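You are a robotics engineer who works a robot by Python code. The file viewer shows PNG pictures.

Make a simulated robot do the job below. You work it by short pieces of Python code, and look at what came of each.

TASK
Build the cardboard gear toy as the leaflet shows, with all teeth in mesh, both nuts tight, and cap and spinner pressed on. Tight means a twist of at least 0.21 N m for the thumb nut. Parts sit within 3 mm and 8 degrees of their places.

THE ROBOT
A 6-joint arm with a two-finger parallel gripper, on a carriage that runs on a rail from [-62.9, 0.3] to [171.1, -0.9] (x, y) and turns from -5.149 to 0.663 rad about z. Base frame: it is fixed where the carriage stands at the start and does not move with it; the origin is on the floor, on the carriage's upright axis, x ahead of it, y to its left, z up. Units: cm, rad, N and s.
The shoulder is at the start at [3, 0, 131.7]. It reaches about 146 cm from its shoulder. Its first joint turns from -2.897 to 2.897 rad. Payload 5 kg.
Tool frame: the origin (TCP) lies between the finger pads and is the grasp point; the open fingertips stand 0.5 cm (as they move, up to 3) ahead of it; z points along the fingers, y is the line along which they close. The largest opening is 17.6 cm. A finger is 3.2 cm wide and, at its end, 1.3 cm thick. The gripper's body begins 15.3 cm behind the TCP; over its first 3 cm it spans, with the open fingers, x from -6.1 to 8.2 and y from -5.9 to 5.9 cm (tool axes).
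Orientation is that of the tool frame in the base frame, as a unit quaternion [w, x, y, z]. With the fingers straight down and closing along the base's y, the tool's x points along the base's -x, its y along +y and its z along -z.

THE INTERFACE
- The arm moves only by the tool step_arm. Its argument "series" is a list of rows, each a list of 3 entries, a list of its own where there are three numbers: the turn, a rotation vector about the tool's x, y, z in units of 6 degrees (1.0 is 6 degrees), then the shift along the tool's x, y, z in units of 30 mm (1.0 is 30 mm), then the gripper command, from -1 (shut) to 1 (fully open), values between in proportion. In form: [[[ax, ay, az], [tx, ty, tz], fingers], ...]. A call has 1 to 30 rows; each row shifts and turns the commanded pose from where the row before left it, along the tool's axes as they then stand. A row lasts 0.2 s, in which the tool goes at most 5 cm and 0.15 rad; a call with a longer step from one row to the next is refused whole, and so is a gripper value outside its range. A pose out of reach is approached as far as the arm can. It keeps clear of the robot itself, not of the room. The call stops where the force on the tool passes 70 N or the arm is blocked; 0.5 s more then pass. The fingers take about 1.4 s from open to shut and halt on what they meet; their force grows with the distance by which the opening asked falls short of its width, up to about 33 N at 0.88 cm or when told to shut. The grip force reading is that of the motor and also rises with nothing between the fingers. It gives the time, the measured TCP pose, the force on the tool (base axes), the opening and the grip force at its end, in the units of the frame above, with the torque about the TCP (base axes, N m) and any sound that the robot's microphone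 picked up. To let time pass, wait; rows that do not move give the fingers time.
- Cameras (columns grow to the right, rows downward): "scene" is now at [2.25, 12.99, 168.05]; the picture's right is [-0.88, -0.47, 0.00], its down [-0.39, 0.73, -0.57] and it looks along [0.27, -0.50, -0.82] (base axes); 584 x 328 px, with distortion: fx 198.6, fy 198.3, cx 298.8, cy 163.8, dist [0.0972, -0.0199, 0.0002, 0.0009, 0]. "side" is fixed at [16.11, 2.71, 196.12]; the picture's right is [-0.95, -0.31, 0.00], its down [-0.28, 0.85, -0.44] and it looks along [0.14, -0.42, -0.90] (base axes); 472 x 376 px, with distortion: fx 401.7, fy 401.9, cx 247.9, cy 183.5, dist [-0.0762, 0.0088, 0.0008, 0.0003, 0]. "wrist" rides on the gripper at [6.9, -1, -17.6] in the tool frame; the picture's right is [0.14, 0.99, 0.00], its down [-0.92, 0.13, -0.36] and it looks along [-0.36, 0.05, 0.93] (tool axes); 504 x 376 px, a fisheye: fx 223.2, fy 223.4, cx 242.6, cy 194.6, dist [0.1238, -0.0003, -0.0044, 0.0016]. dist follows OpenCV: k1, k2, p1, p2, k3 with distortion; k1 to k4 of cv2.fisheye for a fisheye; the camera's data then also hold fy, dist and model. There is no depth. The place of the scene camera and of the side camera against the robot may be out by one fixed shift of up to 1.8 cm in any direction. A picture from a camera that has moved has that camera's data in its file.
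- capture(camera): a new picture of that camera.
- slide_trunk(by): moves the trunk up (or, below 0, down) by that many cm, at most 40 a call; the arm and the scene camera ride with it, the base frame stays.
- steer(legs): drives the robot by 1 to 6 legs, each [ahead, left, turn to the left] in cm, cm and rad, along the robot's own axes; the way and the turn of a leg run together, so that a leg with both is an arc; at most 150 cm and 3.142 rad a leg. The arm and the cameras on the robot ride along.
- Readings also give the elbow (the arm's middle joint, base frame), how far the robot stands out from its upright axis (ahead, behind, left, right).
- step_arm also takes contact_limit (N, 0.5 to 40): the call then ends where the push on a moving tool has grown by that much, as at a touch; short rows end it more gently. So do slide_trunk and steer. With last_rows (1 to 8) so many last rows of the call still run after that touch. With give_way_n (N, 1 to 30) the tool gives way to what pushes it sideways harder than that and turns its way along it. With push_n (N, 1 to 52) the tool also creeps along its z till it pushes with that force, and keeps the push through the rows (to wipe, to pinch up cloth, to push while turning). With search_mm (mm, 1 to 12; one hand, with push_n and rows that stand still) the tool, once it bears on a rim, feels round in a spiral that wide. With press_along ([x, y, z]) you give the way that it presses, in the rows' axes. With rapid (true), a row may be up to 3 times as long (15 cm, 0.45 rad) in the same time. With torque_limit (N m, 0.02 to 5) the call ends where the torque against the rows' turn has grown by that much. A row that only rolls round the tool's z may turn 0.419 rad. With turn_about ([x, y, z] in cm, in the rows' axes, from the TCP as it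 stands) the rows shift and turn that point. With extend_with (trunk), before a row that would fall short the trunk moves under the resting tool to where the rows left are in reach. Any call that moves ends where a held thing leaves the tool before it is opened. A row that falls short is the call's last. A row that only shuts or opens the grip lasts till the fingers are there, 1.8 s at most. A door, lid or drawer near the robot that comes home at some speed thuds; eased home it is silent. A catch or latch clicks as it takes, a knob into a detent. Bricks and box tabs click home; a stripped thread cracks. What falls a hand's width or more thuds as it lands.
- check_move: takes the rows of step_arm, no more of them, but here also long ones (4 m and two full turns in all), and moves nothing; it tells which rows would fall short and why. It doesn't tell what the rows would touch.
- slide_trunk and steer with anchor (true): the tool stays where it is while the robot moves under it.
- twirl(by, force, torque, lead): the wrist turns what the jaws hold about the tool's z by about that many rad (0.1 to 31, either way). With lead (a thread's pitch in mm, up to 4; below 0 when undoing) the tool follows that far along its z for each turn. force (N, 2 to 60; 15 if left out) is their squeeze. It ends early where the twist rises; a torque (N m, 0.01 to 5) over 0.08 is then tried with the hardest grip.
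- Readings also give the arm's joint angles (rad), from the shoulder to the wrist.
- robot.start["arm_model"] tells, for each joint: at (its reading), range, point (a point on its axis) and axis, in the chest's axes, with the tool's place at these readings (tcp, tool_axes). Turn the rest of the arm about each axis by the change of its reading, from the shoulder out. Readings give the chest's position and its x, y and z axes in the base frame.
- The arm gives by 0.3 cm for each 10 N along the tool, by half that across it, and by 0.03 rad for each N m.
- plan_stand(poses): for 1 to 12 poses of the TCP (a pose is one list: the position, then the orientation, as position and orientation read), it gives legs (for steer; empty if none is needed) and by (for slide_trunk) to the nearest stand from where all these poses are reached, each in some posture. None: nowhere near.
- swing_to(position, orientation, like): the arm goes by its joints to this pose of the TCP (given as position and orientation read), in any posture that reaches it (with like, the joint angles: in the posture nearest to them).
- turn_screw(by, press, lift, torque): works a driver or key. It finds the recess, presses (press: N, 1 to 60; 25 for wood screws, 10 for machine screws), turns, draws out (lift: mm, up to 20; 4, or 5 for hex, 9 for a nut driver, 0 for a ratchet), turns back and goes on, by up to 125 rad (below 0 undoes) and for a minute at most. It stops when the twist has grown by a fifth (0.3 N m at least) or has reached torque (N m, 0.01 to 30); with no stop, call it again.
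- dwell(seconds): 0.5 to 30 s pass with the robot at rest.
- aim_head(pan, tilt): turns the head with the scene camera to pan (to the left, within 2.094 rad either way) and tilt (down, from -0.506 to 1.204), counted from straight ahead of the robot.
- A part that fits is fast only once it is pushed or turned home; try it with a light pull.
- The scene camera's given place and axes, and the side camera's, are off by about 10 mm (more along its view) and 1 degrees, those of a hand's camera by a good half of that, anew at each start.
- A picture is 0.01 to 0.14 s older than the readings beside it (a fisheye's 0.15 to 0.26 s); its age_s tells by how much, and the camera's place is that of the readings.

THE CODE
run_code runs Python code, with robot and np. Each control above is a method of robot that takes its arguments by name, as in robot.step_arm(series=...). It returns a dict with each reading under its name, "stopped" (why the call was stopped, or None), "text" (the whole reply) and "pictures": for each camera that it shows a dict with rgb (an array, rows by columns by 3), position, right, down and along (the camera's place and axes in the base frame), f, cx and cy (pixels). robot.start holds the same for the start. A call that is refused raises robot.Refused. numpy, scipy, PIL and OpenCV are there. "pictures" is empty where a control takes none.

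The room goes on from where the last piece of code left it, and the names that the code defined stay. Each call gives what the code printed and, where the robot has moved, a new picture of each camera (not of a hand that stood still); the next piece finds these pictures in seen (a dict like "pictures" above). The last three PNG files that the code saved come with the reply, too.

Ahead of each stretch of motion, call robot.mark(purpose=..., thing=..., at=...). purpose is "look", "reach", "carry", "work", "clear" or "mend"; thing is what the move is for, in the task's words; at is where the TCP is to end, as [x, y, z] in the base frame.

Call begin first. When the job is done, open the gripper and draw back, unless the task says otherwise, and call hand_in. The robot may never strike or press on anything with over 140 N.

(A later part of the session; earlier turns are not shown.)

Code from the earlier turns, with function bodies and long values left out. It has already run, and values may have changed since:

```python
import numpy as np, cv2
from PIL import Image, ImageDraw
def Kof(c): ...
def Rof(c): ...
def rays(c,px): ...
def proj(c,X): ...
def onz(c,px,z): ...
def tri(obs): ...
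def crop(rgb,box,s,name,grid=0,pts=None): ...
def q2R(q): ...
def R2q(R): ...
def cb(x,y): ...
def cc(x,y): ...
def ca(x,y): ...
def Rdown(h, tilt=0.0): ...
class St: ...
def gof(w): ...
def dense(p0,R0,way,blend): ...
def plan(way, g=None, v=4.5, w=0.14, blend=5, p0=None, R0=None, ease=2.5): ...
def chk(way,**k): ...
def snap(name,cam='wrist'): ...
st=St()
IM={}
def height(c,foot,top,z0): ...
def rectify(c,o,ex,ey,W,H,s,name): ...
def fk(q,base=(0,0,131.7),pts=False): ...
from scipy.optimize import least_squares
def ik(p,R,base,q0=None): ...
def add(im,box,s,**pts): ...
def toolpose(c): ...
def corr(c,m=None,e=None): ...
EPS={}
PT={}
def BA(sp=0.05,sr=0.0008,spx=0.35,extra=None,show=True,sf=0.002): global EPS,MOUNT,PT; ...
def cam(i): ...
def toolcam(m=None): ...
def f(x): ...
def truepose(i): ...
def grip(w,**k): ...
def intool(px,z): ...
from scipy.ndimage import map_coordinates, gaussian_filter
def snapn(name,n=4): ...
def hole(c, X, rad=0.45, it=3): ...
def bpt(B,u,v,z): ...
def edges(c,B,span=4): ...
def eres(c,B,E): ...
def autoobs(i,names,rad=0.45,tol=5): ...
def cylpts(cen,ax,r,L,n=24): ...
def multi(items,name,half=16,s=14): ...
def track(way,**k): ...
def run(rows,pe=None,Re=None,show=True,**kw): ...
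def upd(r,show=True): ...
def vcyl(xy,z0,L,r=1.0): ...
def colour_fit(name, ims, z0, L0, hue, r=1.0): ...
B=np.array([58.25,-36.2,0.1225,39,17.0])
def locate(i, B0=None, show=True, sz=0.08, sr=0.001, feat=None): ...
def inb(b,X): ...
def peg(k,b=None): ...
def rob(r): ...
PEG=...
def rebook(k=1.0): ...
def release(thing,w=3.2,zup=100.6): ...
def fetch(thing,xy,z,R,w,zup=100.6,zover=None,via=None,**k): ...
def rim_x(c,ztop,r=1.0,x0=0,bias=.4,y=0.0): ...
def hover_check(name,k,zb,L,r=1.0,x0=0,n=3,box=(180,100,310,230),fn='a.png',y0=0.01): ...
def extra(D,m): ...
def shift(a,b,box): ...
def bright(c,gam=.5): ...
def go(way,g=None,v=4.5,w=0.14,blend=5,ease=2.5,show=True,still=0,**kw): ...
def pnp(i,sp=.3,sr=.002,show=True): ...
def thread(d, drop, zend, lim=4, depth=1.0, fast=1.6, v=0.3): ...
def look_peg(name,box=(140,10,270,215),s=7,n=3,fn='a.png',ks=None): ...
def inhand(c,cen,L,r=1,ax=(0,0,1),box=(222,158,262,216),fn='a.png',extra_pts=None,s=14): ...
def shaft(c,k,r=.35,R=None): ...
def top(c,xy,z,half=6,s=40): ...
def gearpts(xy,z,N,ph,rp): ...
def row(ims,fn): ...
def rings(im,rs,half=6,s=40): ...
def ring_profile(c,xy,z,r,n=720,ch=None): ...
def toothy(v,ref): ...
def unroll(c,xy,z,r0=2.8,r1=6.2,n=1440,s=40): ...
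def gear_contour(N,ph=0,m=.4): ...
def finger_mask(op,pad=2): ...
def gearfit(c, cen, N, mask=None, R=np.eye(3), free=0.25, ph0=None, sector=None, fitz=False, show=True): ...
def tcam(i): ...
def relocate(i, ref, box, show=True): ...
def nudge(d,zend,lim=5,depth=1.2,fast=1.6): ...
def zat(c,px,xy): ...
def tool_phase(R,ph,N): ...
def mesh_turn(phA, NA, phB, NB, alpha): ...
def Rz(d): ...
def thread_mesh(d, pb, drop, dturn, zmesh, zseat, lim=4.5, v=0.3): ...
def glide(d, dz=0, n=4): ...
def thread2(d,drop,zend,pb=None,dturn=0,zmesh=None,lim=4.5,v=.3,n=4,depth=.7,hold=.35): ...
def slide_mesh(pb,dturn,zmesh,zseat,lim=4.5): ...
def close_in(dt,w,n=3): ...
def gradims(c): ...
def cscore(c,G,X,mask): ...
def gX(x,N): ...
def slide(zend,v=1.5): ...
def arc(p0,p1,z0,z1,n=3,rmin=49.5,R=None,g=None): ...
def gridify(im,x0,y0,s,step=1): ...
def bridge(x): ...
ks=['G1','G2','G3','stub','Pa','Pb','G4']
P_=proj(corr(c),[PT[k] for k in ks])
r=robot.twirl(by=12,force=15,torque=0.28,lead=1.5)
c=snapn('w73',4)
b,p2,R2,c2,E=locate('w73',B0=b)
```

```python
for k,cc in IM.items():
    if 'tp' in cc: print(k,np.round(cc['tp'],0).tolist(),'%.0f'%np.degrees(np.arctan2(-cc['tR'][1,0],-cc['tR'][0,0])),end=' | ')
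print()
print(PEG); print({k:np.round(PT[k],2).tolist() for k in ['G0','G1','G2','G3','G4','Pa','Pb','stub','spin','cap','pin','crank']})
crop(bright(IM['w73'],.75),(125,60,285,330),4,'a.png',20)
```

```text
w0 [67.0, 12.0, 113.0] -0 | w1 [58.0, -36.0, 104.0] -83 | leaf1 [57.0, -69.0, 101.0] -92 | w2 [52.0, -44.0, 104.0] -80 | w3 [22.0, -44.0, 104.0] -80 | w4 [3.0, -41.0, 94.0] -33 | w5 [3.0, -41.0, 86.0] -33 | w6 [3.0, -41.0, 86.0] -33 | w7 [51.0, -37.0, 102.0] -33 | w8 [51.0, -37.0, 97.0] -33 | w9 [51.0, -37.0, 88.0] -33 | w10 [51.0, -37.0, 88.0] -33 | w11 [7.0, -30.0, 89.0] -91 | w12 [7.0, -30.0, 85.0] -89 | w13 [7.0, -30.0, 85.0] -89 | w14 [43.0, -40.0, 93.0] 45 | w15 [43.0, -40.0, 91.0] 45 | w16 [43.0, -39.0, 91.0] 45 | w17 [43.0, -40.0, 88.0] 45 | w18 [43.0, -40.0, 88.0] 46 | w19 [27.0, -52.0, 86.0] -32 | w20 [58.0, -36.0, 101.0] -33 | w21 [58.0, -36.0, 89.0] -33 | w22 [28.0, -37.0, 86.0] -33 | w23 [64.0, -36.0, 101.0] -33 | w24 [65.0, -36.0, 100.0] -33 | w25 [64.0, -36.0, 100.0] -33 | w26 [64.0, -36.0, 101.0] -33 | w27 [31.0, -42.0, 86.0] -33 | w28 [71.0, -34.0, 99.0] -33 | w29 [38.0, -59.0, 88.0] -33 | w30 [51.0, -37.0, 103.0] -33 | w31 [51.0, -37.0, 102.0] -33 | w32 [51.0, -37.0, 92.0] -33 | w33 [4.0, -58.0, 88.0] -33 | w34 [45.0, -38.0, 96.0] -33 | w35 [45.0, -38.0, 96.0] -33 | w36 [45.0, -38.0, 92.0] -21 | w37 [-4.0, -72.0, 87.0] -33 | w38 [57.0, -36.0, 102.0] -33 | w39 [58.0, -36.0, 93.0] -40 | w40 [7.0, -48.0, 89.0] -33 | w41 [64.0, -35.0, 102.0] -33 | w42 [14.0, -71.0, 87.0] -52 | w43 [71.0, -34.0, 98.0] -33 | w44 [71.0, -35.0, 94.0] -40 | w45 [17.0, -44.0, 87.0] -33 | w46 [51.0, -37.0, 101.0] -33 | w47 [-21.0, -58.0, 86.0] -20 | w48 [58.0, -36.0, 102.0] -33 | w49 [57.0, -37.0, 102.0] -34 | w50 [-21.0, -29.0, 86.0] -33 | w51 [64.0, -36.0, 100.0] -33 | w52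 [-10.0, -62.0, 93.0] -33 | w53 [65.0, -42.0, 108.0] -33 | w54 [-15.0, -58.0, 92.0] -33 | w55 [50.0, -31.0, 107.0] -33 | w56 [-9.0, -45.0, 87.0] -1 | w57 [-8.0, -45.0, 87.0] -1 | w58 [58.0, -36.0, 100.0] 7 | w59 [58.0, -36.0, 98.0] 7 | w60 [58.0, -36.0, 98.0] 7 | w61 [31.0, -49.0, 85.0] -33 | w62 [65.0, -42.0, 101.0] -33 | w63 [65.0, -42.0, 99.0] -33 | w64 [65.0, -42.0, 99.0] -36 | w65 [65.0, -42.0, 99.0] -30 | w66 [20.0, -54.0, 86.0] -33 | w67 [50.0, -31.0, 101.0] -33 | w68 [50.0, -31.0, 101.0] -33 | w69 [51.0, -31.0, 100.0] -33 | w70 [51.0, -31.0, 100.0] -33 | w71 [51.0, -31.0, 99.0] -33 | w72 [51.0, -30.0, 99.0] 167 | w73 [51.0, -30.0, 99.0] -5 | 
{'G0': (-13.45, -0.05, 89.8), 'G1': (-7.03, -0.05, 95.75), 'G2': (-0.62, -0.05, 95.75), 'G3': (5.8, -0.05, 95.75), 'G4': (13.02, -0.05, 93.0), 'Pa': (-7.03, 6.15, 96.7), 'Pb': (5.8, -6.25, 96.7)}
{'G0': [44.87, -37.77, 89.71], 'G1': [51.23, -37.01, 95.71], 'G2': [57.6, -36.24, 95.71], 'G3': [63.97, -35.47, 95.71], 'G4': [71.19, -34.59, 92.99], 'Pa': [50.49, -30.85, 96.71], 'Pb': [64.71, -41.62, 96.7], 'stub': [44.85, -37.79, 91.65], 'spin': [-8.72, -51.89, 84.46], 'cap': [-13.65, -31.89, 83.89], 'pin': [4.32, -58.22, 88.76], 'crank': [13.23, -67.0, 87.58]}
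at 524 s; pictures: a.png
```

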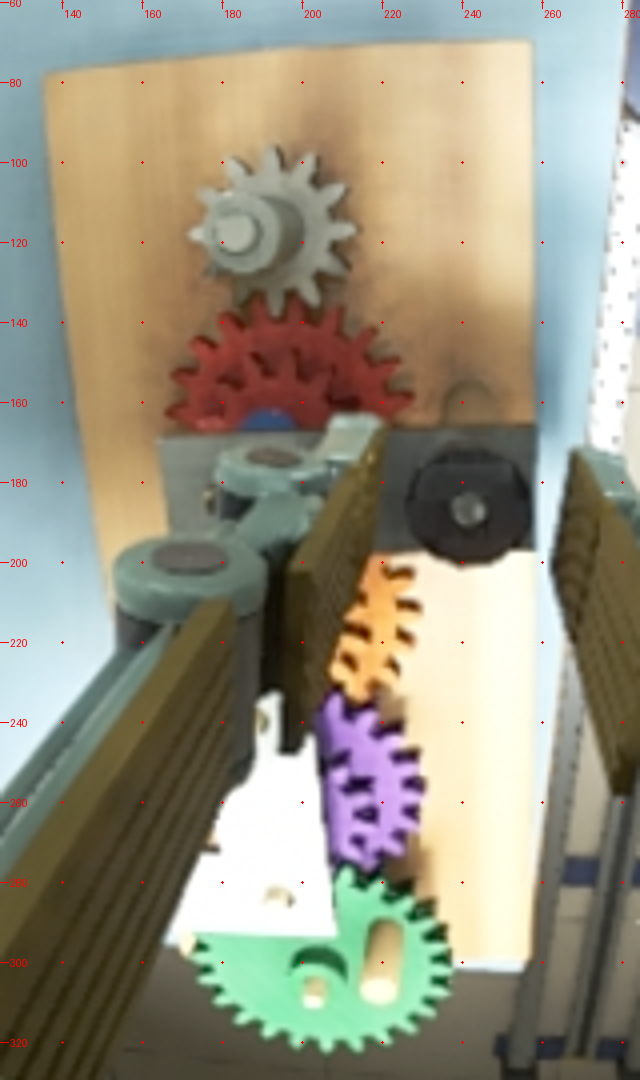

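```python
crop(IM['leaf1'],(0,0,504,376),2.6,'a.png')
ims=[]
for k in ['w52','w54','w56','w47','w33','w4','w37','w50']:
    p=proj(cam(k) if k in EPS else corr(IM[k]),[PT['spin']])[0].astype(int); print(k,p)
    ims.append(crop(IM[k],(p[0]-35,p[1]-35,p[0]+35,p[1]+35),4.5,None))
im=Image.new('RGB',(315*4,315*2))
for i,x in enumerate(ims): im.paste(x,(315*(i%4),315*(i//4)))
im.save('b.png')
ims=[]
for k in ['w52','w54','w56','w47','w33','w4','w11','w50']:
    p=proj(cam(k) if k in EPS else corr(IM[k]),[PT['cap']])[0].astype(int); print(k,p)
    ims.append(crop(IM[k],(p[0]-17,p[1]-17,p[0]+18,p[1]+18),9,None))
im=Image.new('RGB',(315*4,315*2))
for i,x in enumerate(ims): im.paste(x,(315*(i%4),315*(i//4)))
im.save('c.png')
```

```text
w52 [322 147]
w54 [305 196]
w56 [166 172]
w47 [313 272]
w33 [243  26]
w4 [120 118]
w37 [410  65]
w50 [131 326]
w52 [440  56]
w54 [429 100]
w56 [377 150]
w47 [460 197]
w33 [399 -67]
w4 [249   3]
w11 [ 53 204]
w50 [246 255]
at 524 s; pictures: a.png, b.png, c.png
```

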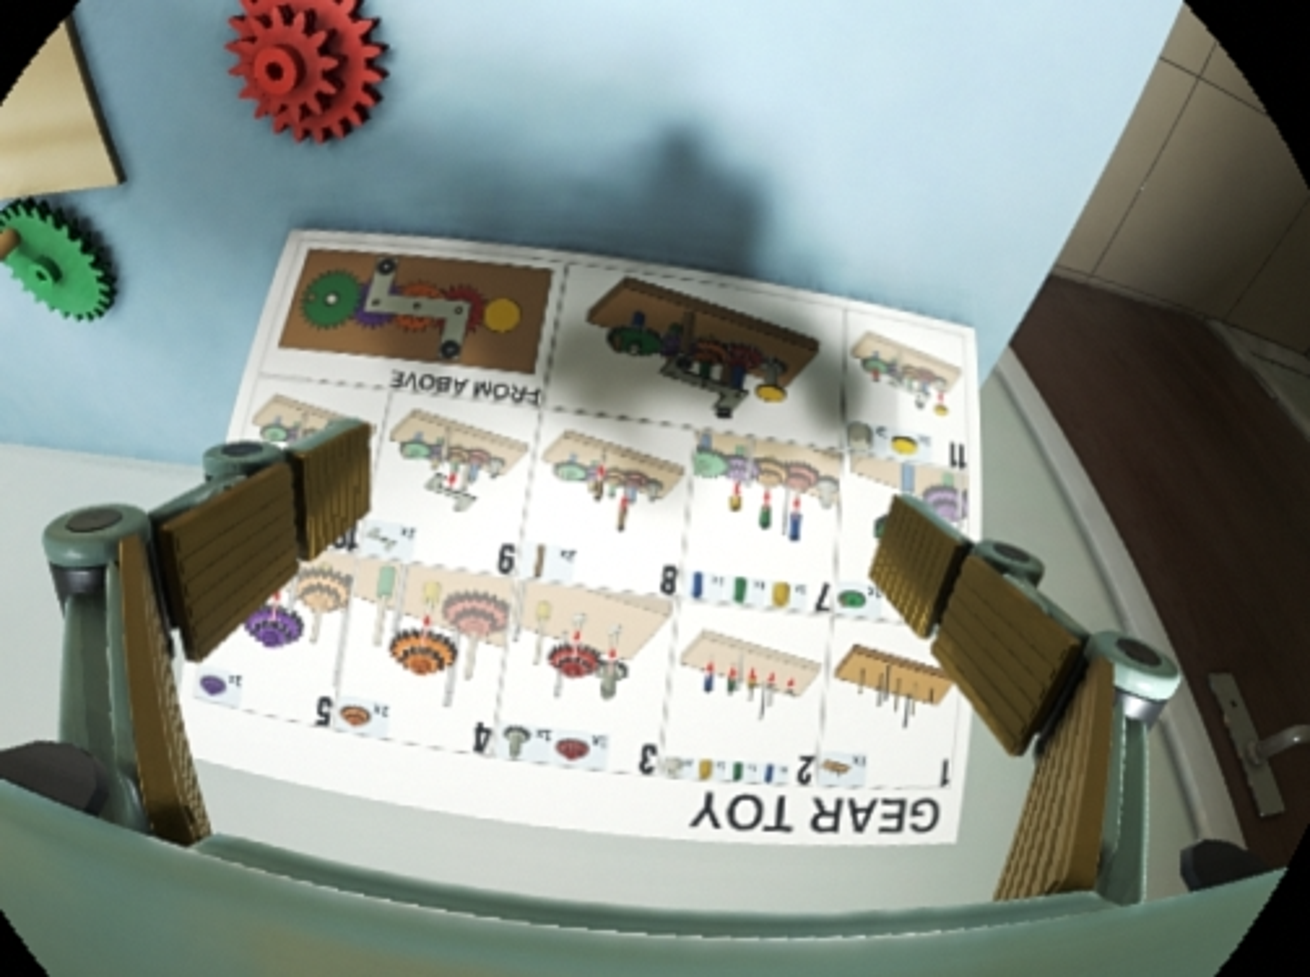

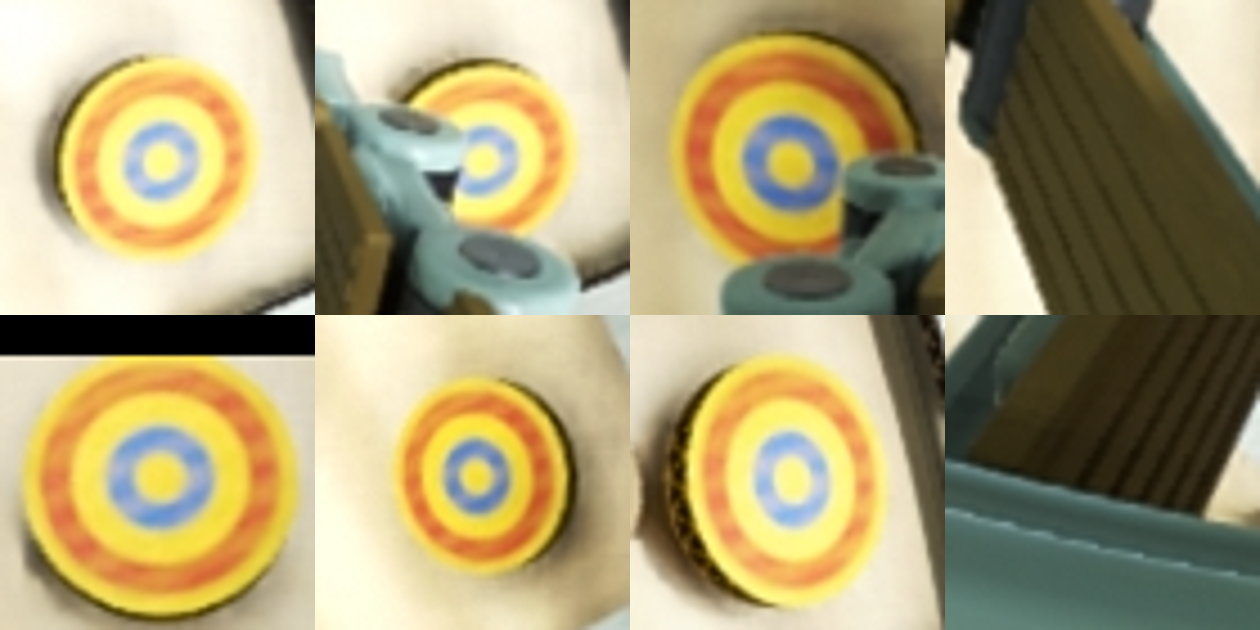

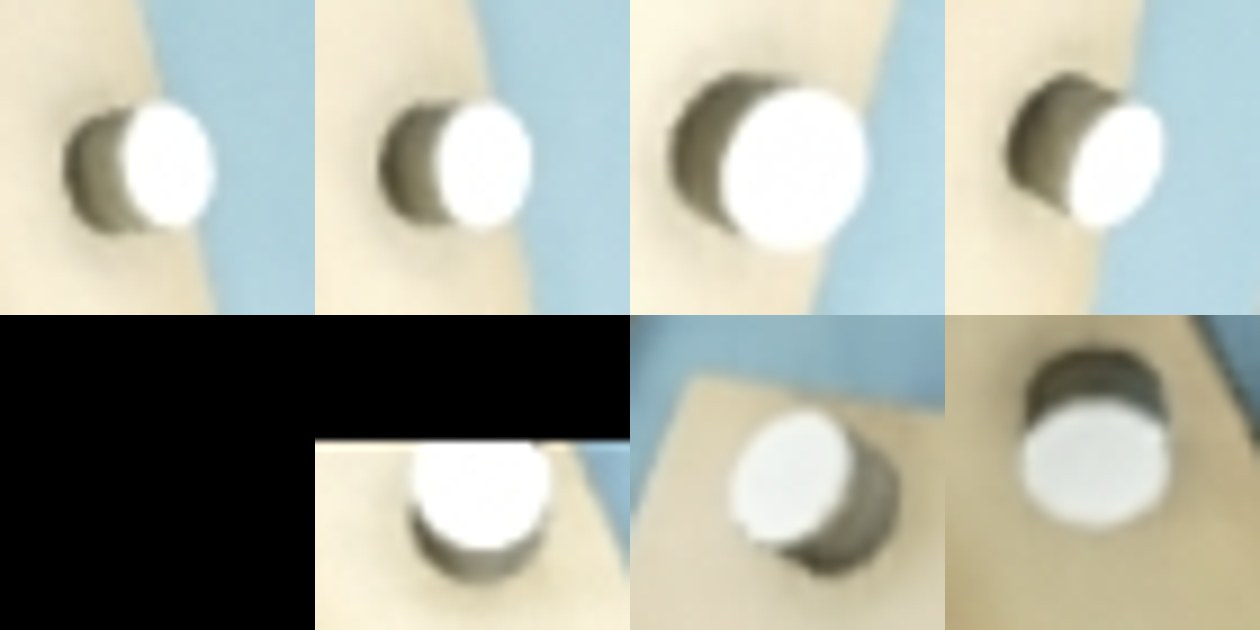

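```python
BK=['G0','G1','G2','G3','G4','Pa','Pb','stub']
PT0={k:np.array(PT[k]).copy() for k in BK}; B0=B.copy()
def mv(X,b): 
    u=inb(B0,X); return bpt(b,u[0],u[1],u[2])
b73,p2,R2,c73,E=locate('w73',B0=b)
P_=proj(c73,[mv(PT0[k],b73) for k in BK]); print(dict(zip(BK,P_.round(1).tolist())))
a=crop(IM['w73'],(165,95,215,145),10,None,10,pts=P_); b_=crop(IM['w73'],(180,272,230,322),10,None,10,pts=P_); c_=crop(bright(IM['w73'],.6),(217,162,267,212),10,None,10,pts=P_)
im=Image.new('RGB',(1500,500)); [im.paste(x,(500*i,0)) for i,x in enumerate((a,b_,c_))]; im.save('a.png')
b72,_,_,c72,_=locate('w72',B0=b)
P_=proj(c72,[mv(PT0[k],b72) for k in BK]); crop(bright(IM['w72'],1.2),(220,0,380,210),6,'b.png',20,pts=P_)
```

```text
w73 [0, 39, 41, 45] B [ 58.01 -35.61] 0.0865 dz -0.03 [0. 0.] mad 0.07
{'G0': [188.5, 116.6], 'G1': [179.7, 184.3], 'G2': [187.0, 240.8], 'G3': [193.9, 285.7], 'G4': [203.6, 309.5], 'Pa': [242.9, 186.0], 'Pb': [143.2, 289.1], 'stub': [184.2, 116.6]}
w72 [0, 13, 41, 58] B [ 58.43 -35.94] 0.0875 dz -0.04 [0.   0.01] mad 0.11
at 524 s; pictures: a.png, b.png
```

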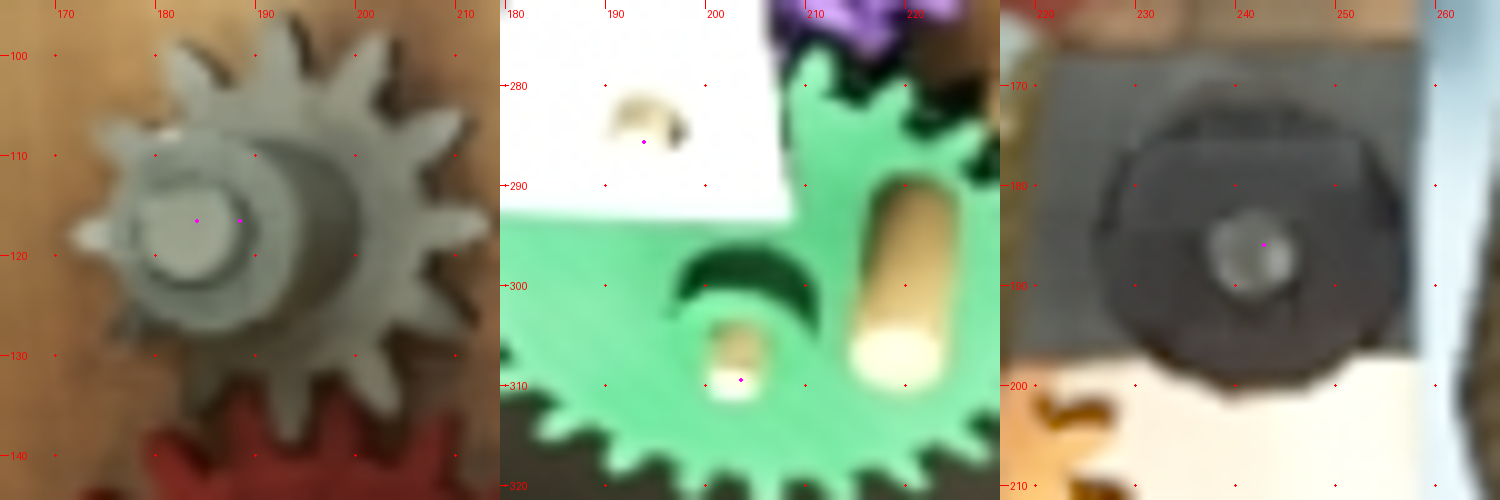

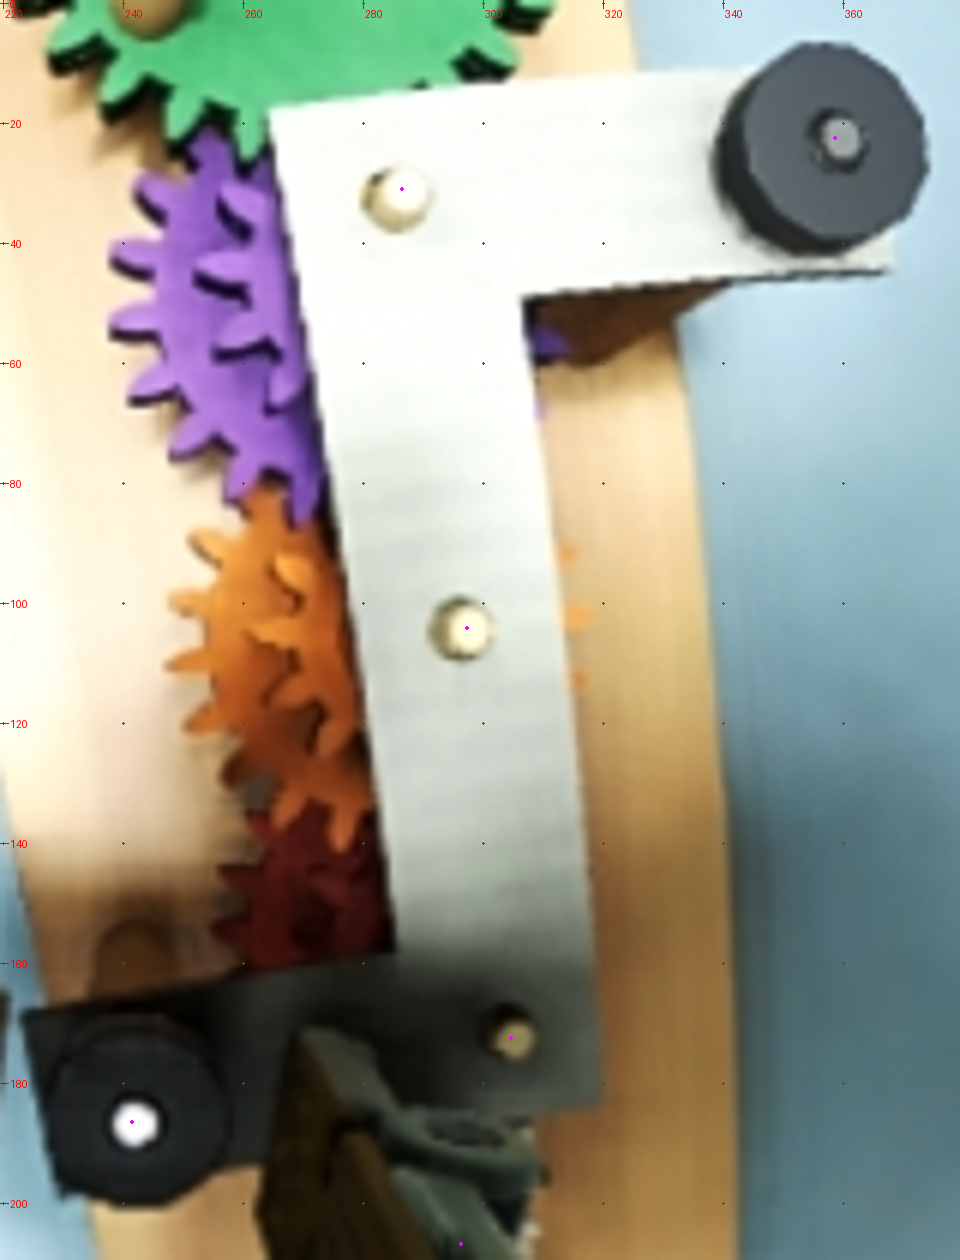

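```python
B=b73.copy()
for k in BK: PT[k]=mv(PT0[k],b73)+[0,-0.08,0]
print({k:PT[k].round(2).tolist() for k in BK})
RS=Rdown(5)
sp=np.array(PT['spin'])
def tip_ahead(w): return None
way=[(np.array([50.5,-30.2,101.6]),None),(np.array([40,-43,101.5]),Rdown(-2),gof(5)),(np.array([16,-52,96.5]),Rdown(3),gof(7.4)),(np.r_[sp[:2],91.5],RS,gof(7.4)),(np.r_[sp[:2],86.3],RS,gof(7.4))]
chk(way,blend=[1.5,8,8,3.5],ease=3.5)
```

```text
{'G0': [44.57, -36.78, 89.71], 'G1': [50.96, -36.24, 95.71], 'G2': [57.35, -35.7, 95.71], 'G3': [63.74, -35.16, 95.71], 'G4': [70.99, -34.55, 92.99], 'Pa': [50.44, -30.07, 96.71], 'Pb': [64.27, -41.34, 96.7], 'stub': [44.56, -36.8, 91.65]}
20 rows
every row is in reach
at 524 s; pictures: scene, wrist, side
```

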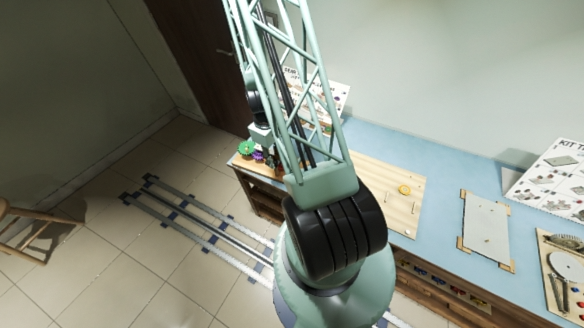

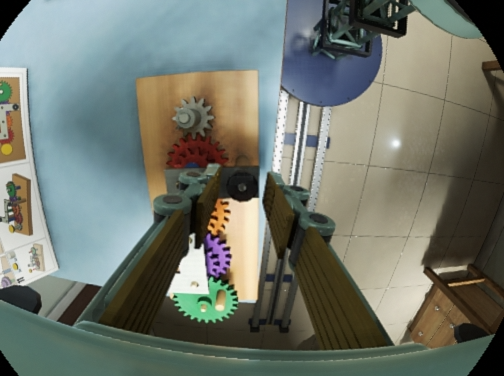

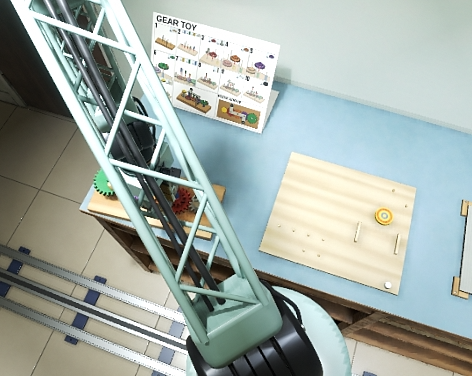

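```python
robot.mark(purpose='reach',thing='spinner',at=[float(sp[0]),float(sp[1]),86.3])
r=go(way,blend=[1.4,8,8,3.5],ease=3.5,still=2)
c=snapn('w74',4)
tc=toolcam()
circ=lambda cen,r,n=24:np.array([np.array(cen)+[r*np.cos(a),r*np.sin(a),0] for a in np.linspace(0,2*np.pi,n,endpoint=False)])
crop(c,(175,125,315,255),7,'a.png',20,pts=proj(corr(c),np.r_[circ(sp,2.7),[sp]]))
```

```text
t 528.9 p [-8.56, -52.3, 86.53] h 5.3 z [-0.006 -0.    -1.   ] F [-0.3, 0.7, -0.2] T [-0.04, 0.01, -0.01] open 7.38 0.0
   > mean force: [0.49, -0.65, -0.39]
   err [ 0.16 -0.41  0.23] [-0.02  0.34  0.27]
at 529 s; pictures: scene, wrist, side, a.png
```

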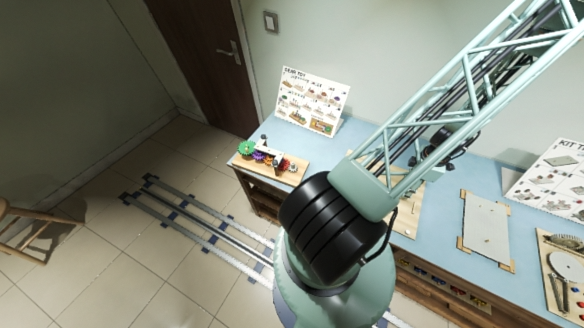

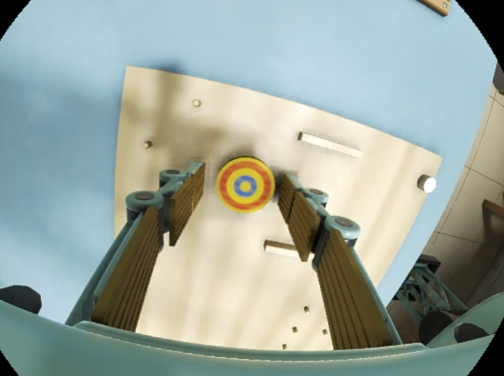

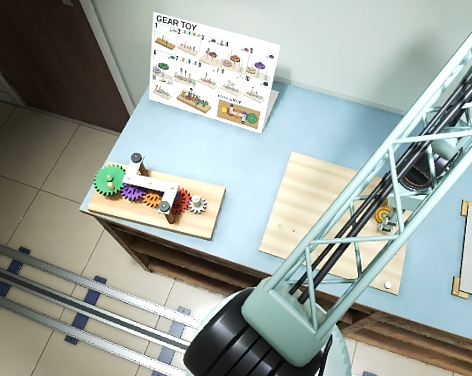

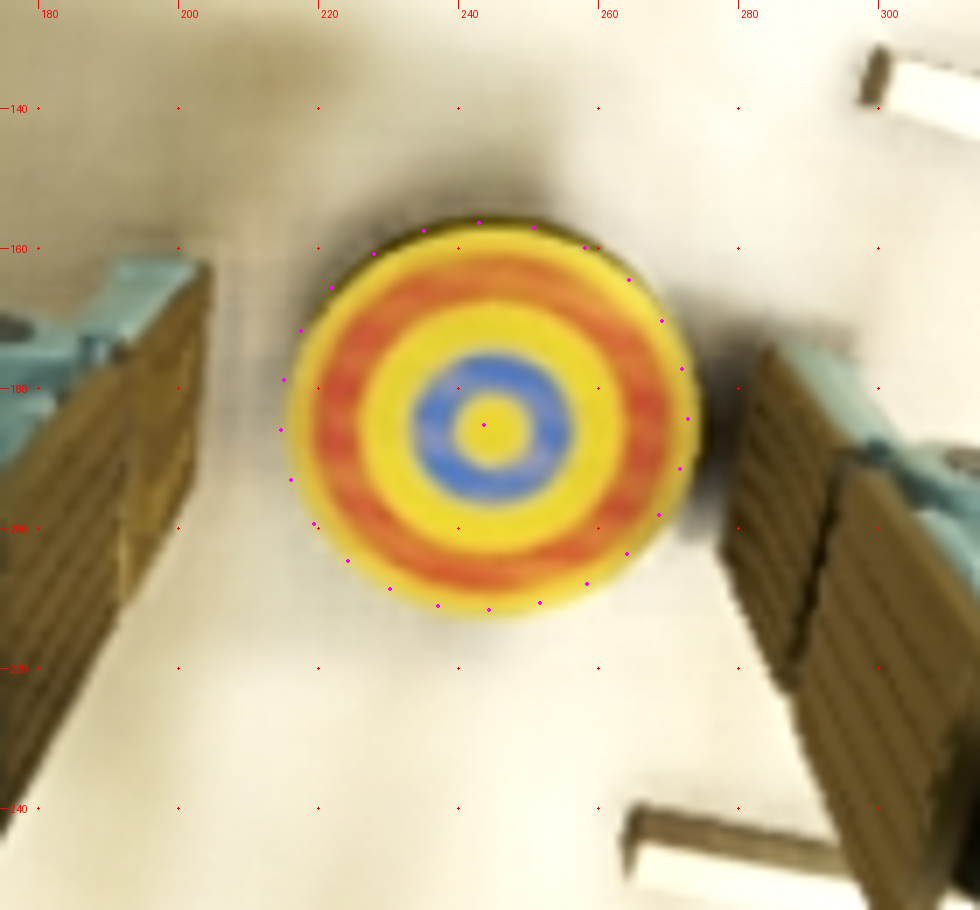

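```python
def ringfit(c,zt,show=True):
    # blue ring's outer edge and red ring's outer edge -> centre and radii in the tool frame
    tc=toolcam(); f=c['rgb'].astype(float)
    blue=f[...,2]-f[...,0]; m=np.zeros(blue.shape,bool); m[165:210,222:265]=1; ys,xs=np.nonzero(m&(blue>0)); p0=np.array([xs.mean(),ys.mean()])
    X0=np.array(intool(p0,zt)).ravel(); out=[]
    for ch,r0,r1 in [(-blue,.8,1.35),(f[...,1]/(f[...,0]+1),2.15,2.55)]:
        Q=[]
        for a in np.linspace(0,2*np.pi,60,endpoint=False):
            rr=np.linspace(r0,r1,56); X=X0+np.c_[rr*np.cos(a),rr*np.sin(a),0*rr]; p=proj(tc,X); v=map_coordinates(ch,[p[:,1],p[:,0]],order=1)
            mid=(v.min()+v.max())/2; k=np.where((v[:-1]<=mid)&(v[1:]>mid))[0]
            if len(k): Q.append(X[k[-1]][:2])
        Q=np.array(Q); s=least_squares(lambda x:np.linalg.norm(Q-x[:2],axis=1)-x[2],[X0[0],X0[1],(r0+r1)/2],loss='soft_l1',f_scale=.02); out.append(s.x)
        if show: print(s.x.round(3),np.abs(s.fun).mean().round(3),len(Q))
    return np.array(out)
o=ringfit(IM['w74'],2.0)
print(intool([[274.5,184],[215.5,186],[244,213],[244,157.3]],2.0))
# tray points for the true hand height
for k in ['w52','w33','w4','w37','w56']:
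    cc=cam(k) if k in EPS else corr(IM[k]); print(k,proj(cc,[PT['spin']]).round(1))
print(st.cp,st.p)
```

```text
[0.137 0.259 1.062] 0.006 60
[0.142 0.25  2.342] 0.009 60
[0.71465826 2.92769859 2.        ]
w52 [[322.1 147.4]]
w33 [[243.2  26.5]]
w4 [[120.3 118.4]]
w37 [[410.2  66. ]]
w56 [[167.  172.3]]
[ -8.72408293 -51.8913135   86.29993254] [ -8.56 -52.3   86.53]
at 529 s; pictures: none, as the robot has not moved
```

```python
robot.mark(purpose='reach',thing='spinner',at=[-8.72,-52.03,86.3])
d=np.array([0.14,0.25,0.2])/3
rows=[[[0,0,0],(d*f).tolist(),gof(w)] for f,w in [(.35,7.0),(.45,6.5),(.2,6.0),(0,5.6),(0,5.1),(0,4.6),(0,4.6),(0,4.6)]]
r=run(rows)
c=snapn('w75',4)
o=ringfit(c,1.85)
crop(c,(175,125,315,255),7,'a.png',20)
```

```text
t 531.2 p [-8.76, -51.99, 86.39] h 5.3 z [-0.004 -0.    -1.   ] F [0.8, -0.5, -1.3] T [0.0, -0.01, 0.02] open 5.39 19.8
   > mean force: [0.05, -0.07, -0.03]
   err [ 0.13 -0.34  0.29] [-0.01  0.23  0.27]
[-0.044  0.013  1.06 ] 0.007 60
[-0.038  0.011  2.346] 0.009 60
at 531 s; pictures: scene, wrist, side, a.png
```

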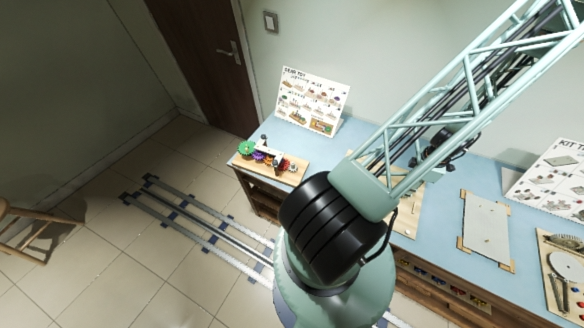

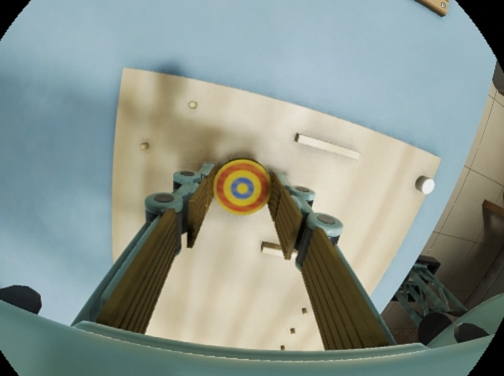

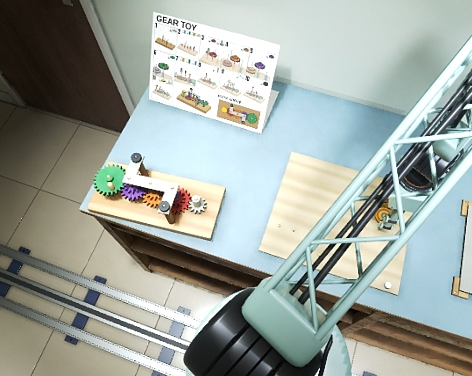

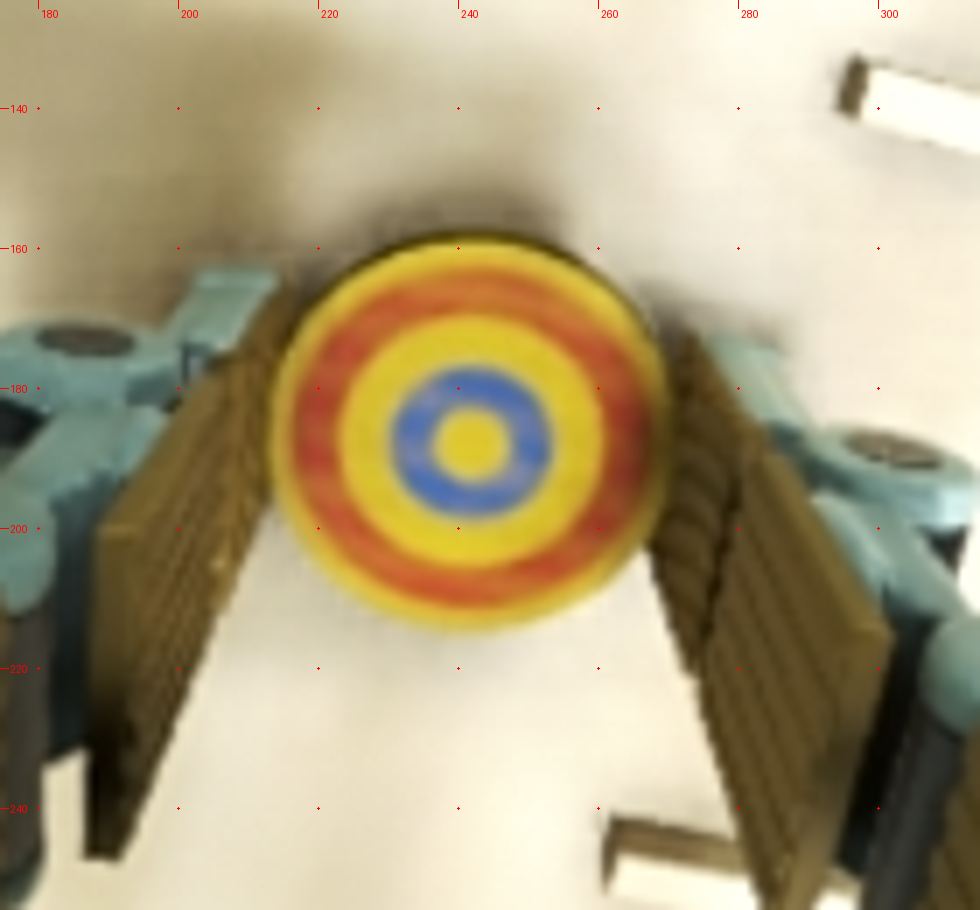

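```python
st.cp=st.p.copy()
s_=PT['stub']; off=RS@np.array([-0.05,0.01,0])
tgt=np.r_[s_[:2]-off[:2],96.5]
robot.mark(purpose='carry',thing='spinner',at=[float(tgt[0]),float(tgt[1]),94.9])
way=[(np.r_[st.cp[:2],91.5],None),(np.array([16,-52,97.]),RS),(np.array([35,-46.5,99.3]),RS),(np.r_[tgt[:2],99.3],RS),(tgt,RS)]
r=go(way,blend=[2.5,8,6,2.5],ease=3.5,still=3)
c=snapn('w76',4)
o=ringfit(c,1.88)
b76,p2,R2,c76,E=locate('w76')
P_=proj(c76,[mv(PT0[k],b76) for k in BK]); print(dict(zip(BK,P_.round(1).tolist())))
crop(bright(c,.8),(150,110,360,330),5,'a.png',20,pts=P_)
```

```text
t 535.5 p [44.39, -36.4, 96.09] h 5.4 z [-0.     0.002 -1.   ] F [-0.8, 0.4, -0.9] T [0.0, -0.02, 0.02] open 5.39 19.6
   > mean force: [0.01, 0.01, -0.31]
   err [-0.12  0.41 -0.41] [0.11 0.   0.39]
[-0.057  0.015  1.068] 0.005 60
[-0.04   0.008  2.349] 0.012 60
w76 [1, 39, 20, 32] B [ 58.07 -35.7 ] 0.084 dz -0.02 [0. 0.] mad 0.10
{'G0': [237.9, 176.0], 'G1': [227.4, 256.5], 'G2': [220.5, 301.8], 'G3': [215.6, 335.2], 'G4': [213.2, 347.0], 'Pa': [290.9, 269.9], 'Pb': [165.4, 334.7], 'stub': [237.4, 181.2]}
at 536 s; pictures: scene, wrist, side, a.png
```

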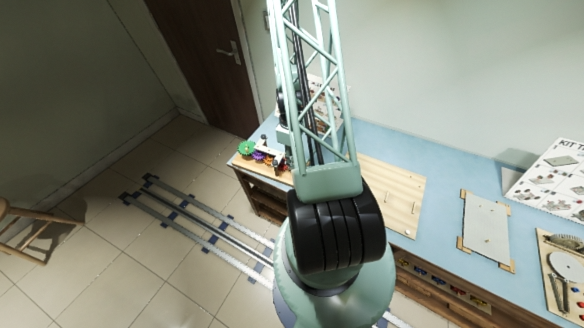

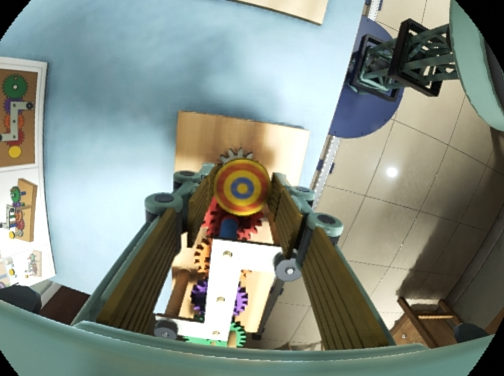

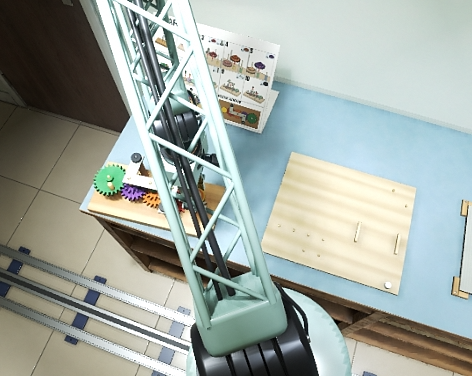

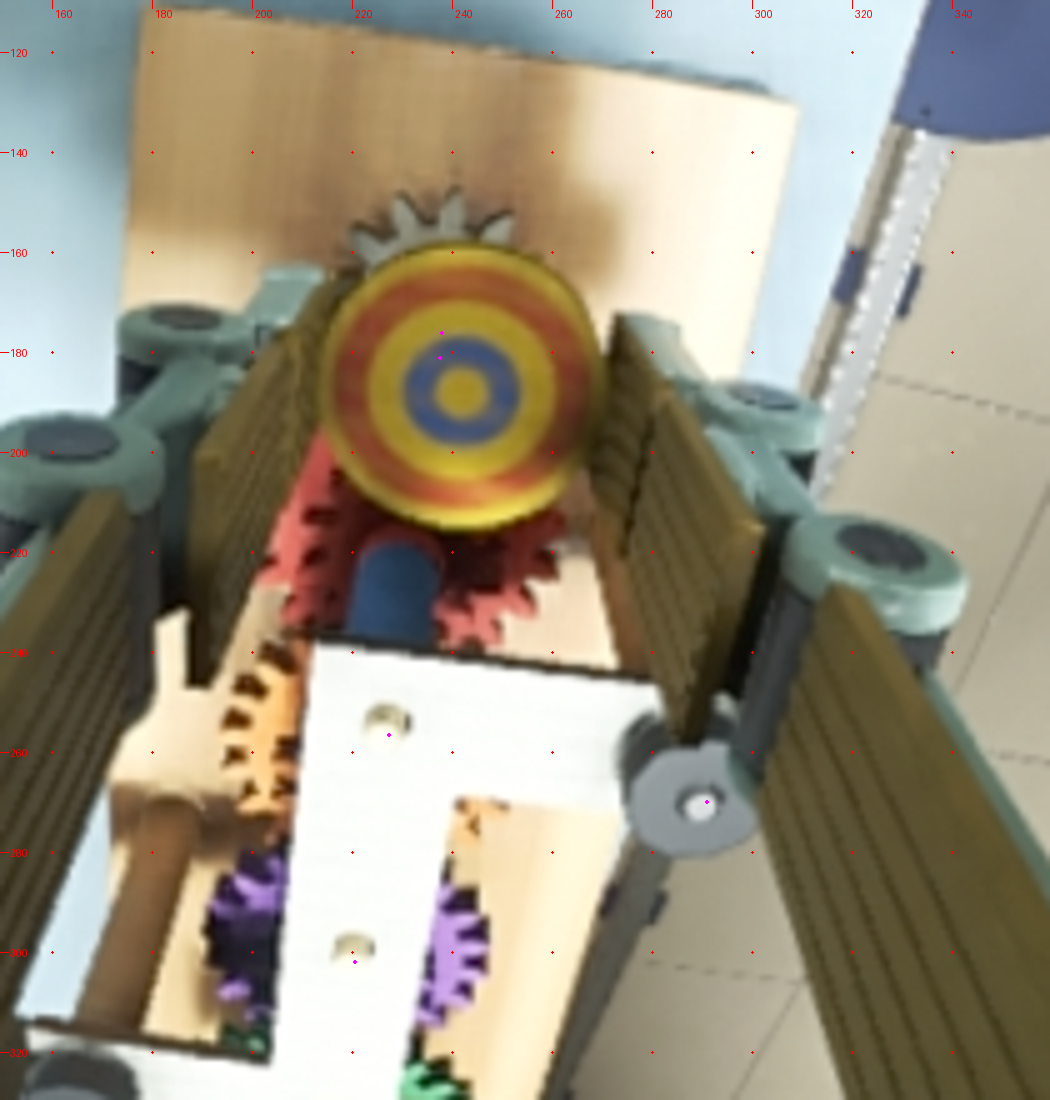

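```python
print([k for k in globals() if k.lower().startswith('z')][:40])
g0=mv(PT0['G0'],b73)
for z in (86.0,86.3,86.6,86.9,87.2):
    ce,ph,M=gearfit(c73,np.r_[g0[:2],z],12,mask=finger_mask(4.3),free=.3)
    print(z,(ce[:2]-g0[:2]).round(2))
print(onz(c73,[[183.3,117.4]],91.65),onz(c73,[[183.3,117.4]],91.85),g0)
a=crop(IM['w76'],(212,240,242,270),16,None,10); b_=crop(IM['w76'],(205,285,235,315),16,None,10); c_=crop(IM['w76'],(275,255,305,285),16,None,10)
d_=crop(IM['w76'],(200,318,230,348),16,None,10); e_=crop(IM['w76'],(150,318,180,348),16,None,10); f_=crop(IM['w76'],(222,142,252,172),16,None,10)
im=Image.new('RGB',(1440,960)); [im.paste(x,(480*(i%3),480*(i//3))) for i,x in enumerate((a,b_,c_,d_,e_,f_))]; im.save('a.png')
```

```text
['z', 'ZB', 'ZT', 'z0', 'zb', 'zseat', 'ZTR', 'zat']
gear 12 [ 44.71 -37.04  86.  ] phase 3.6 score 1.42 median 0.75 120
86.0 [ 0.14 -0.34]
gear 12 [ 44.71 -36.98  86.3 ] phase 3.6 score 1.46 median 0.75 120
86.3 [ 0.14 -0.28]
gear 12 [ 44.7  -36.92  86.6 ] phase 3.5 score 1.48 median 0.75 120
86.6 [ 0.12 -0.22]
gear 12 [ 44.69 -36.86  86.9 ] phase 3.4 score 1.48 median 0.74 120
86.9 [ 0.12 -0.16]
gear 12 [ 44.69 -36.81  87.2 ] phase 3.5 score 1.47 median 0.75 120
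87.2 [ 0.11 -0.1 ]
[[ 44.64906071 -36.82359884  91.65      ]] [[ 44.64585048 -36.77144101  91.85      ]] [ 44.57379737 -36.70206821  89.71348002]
at 536 s; pictures: a.png
```

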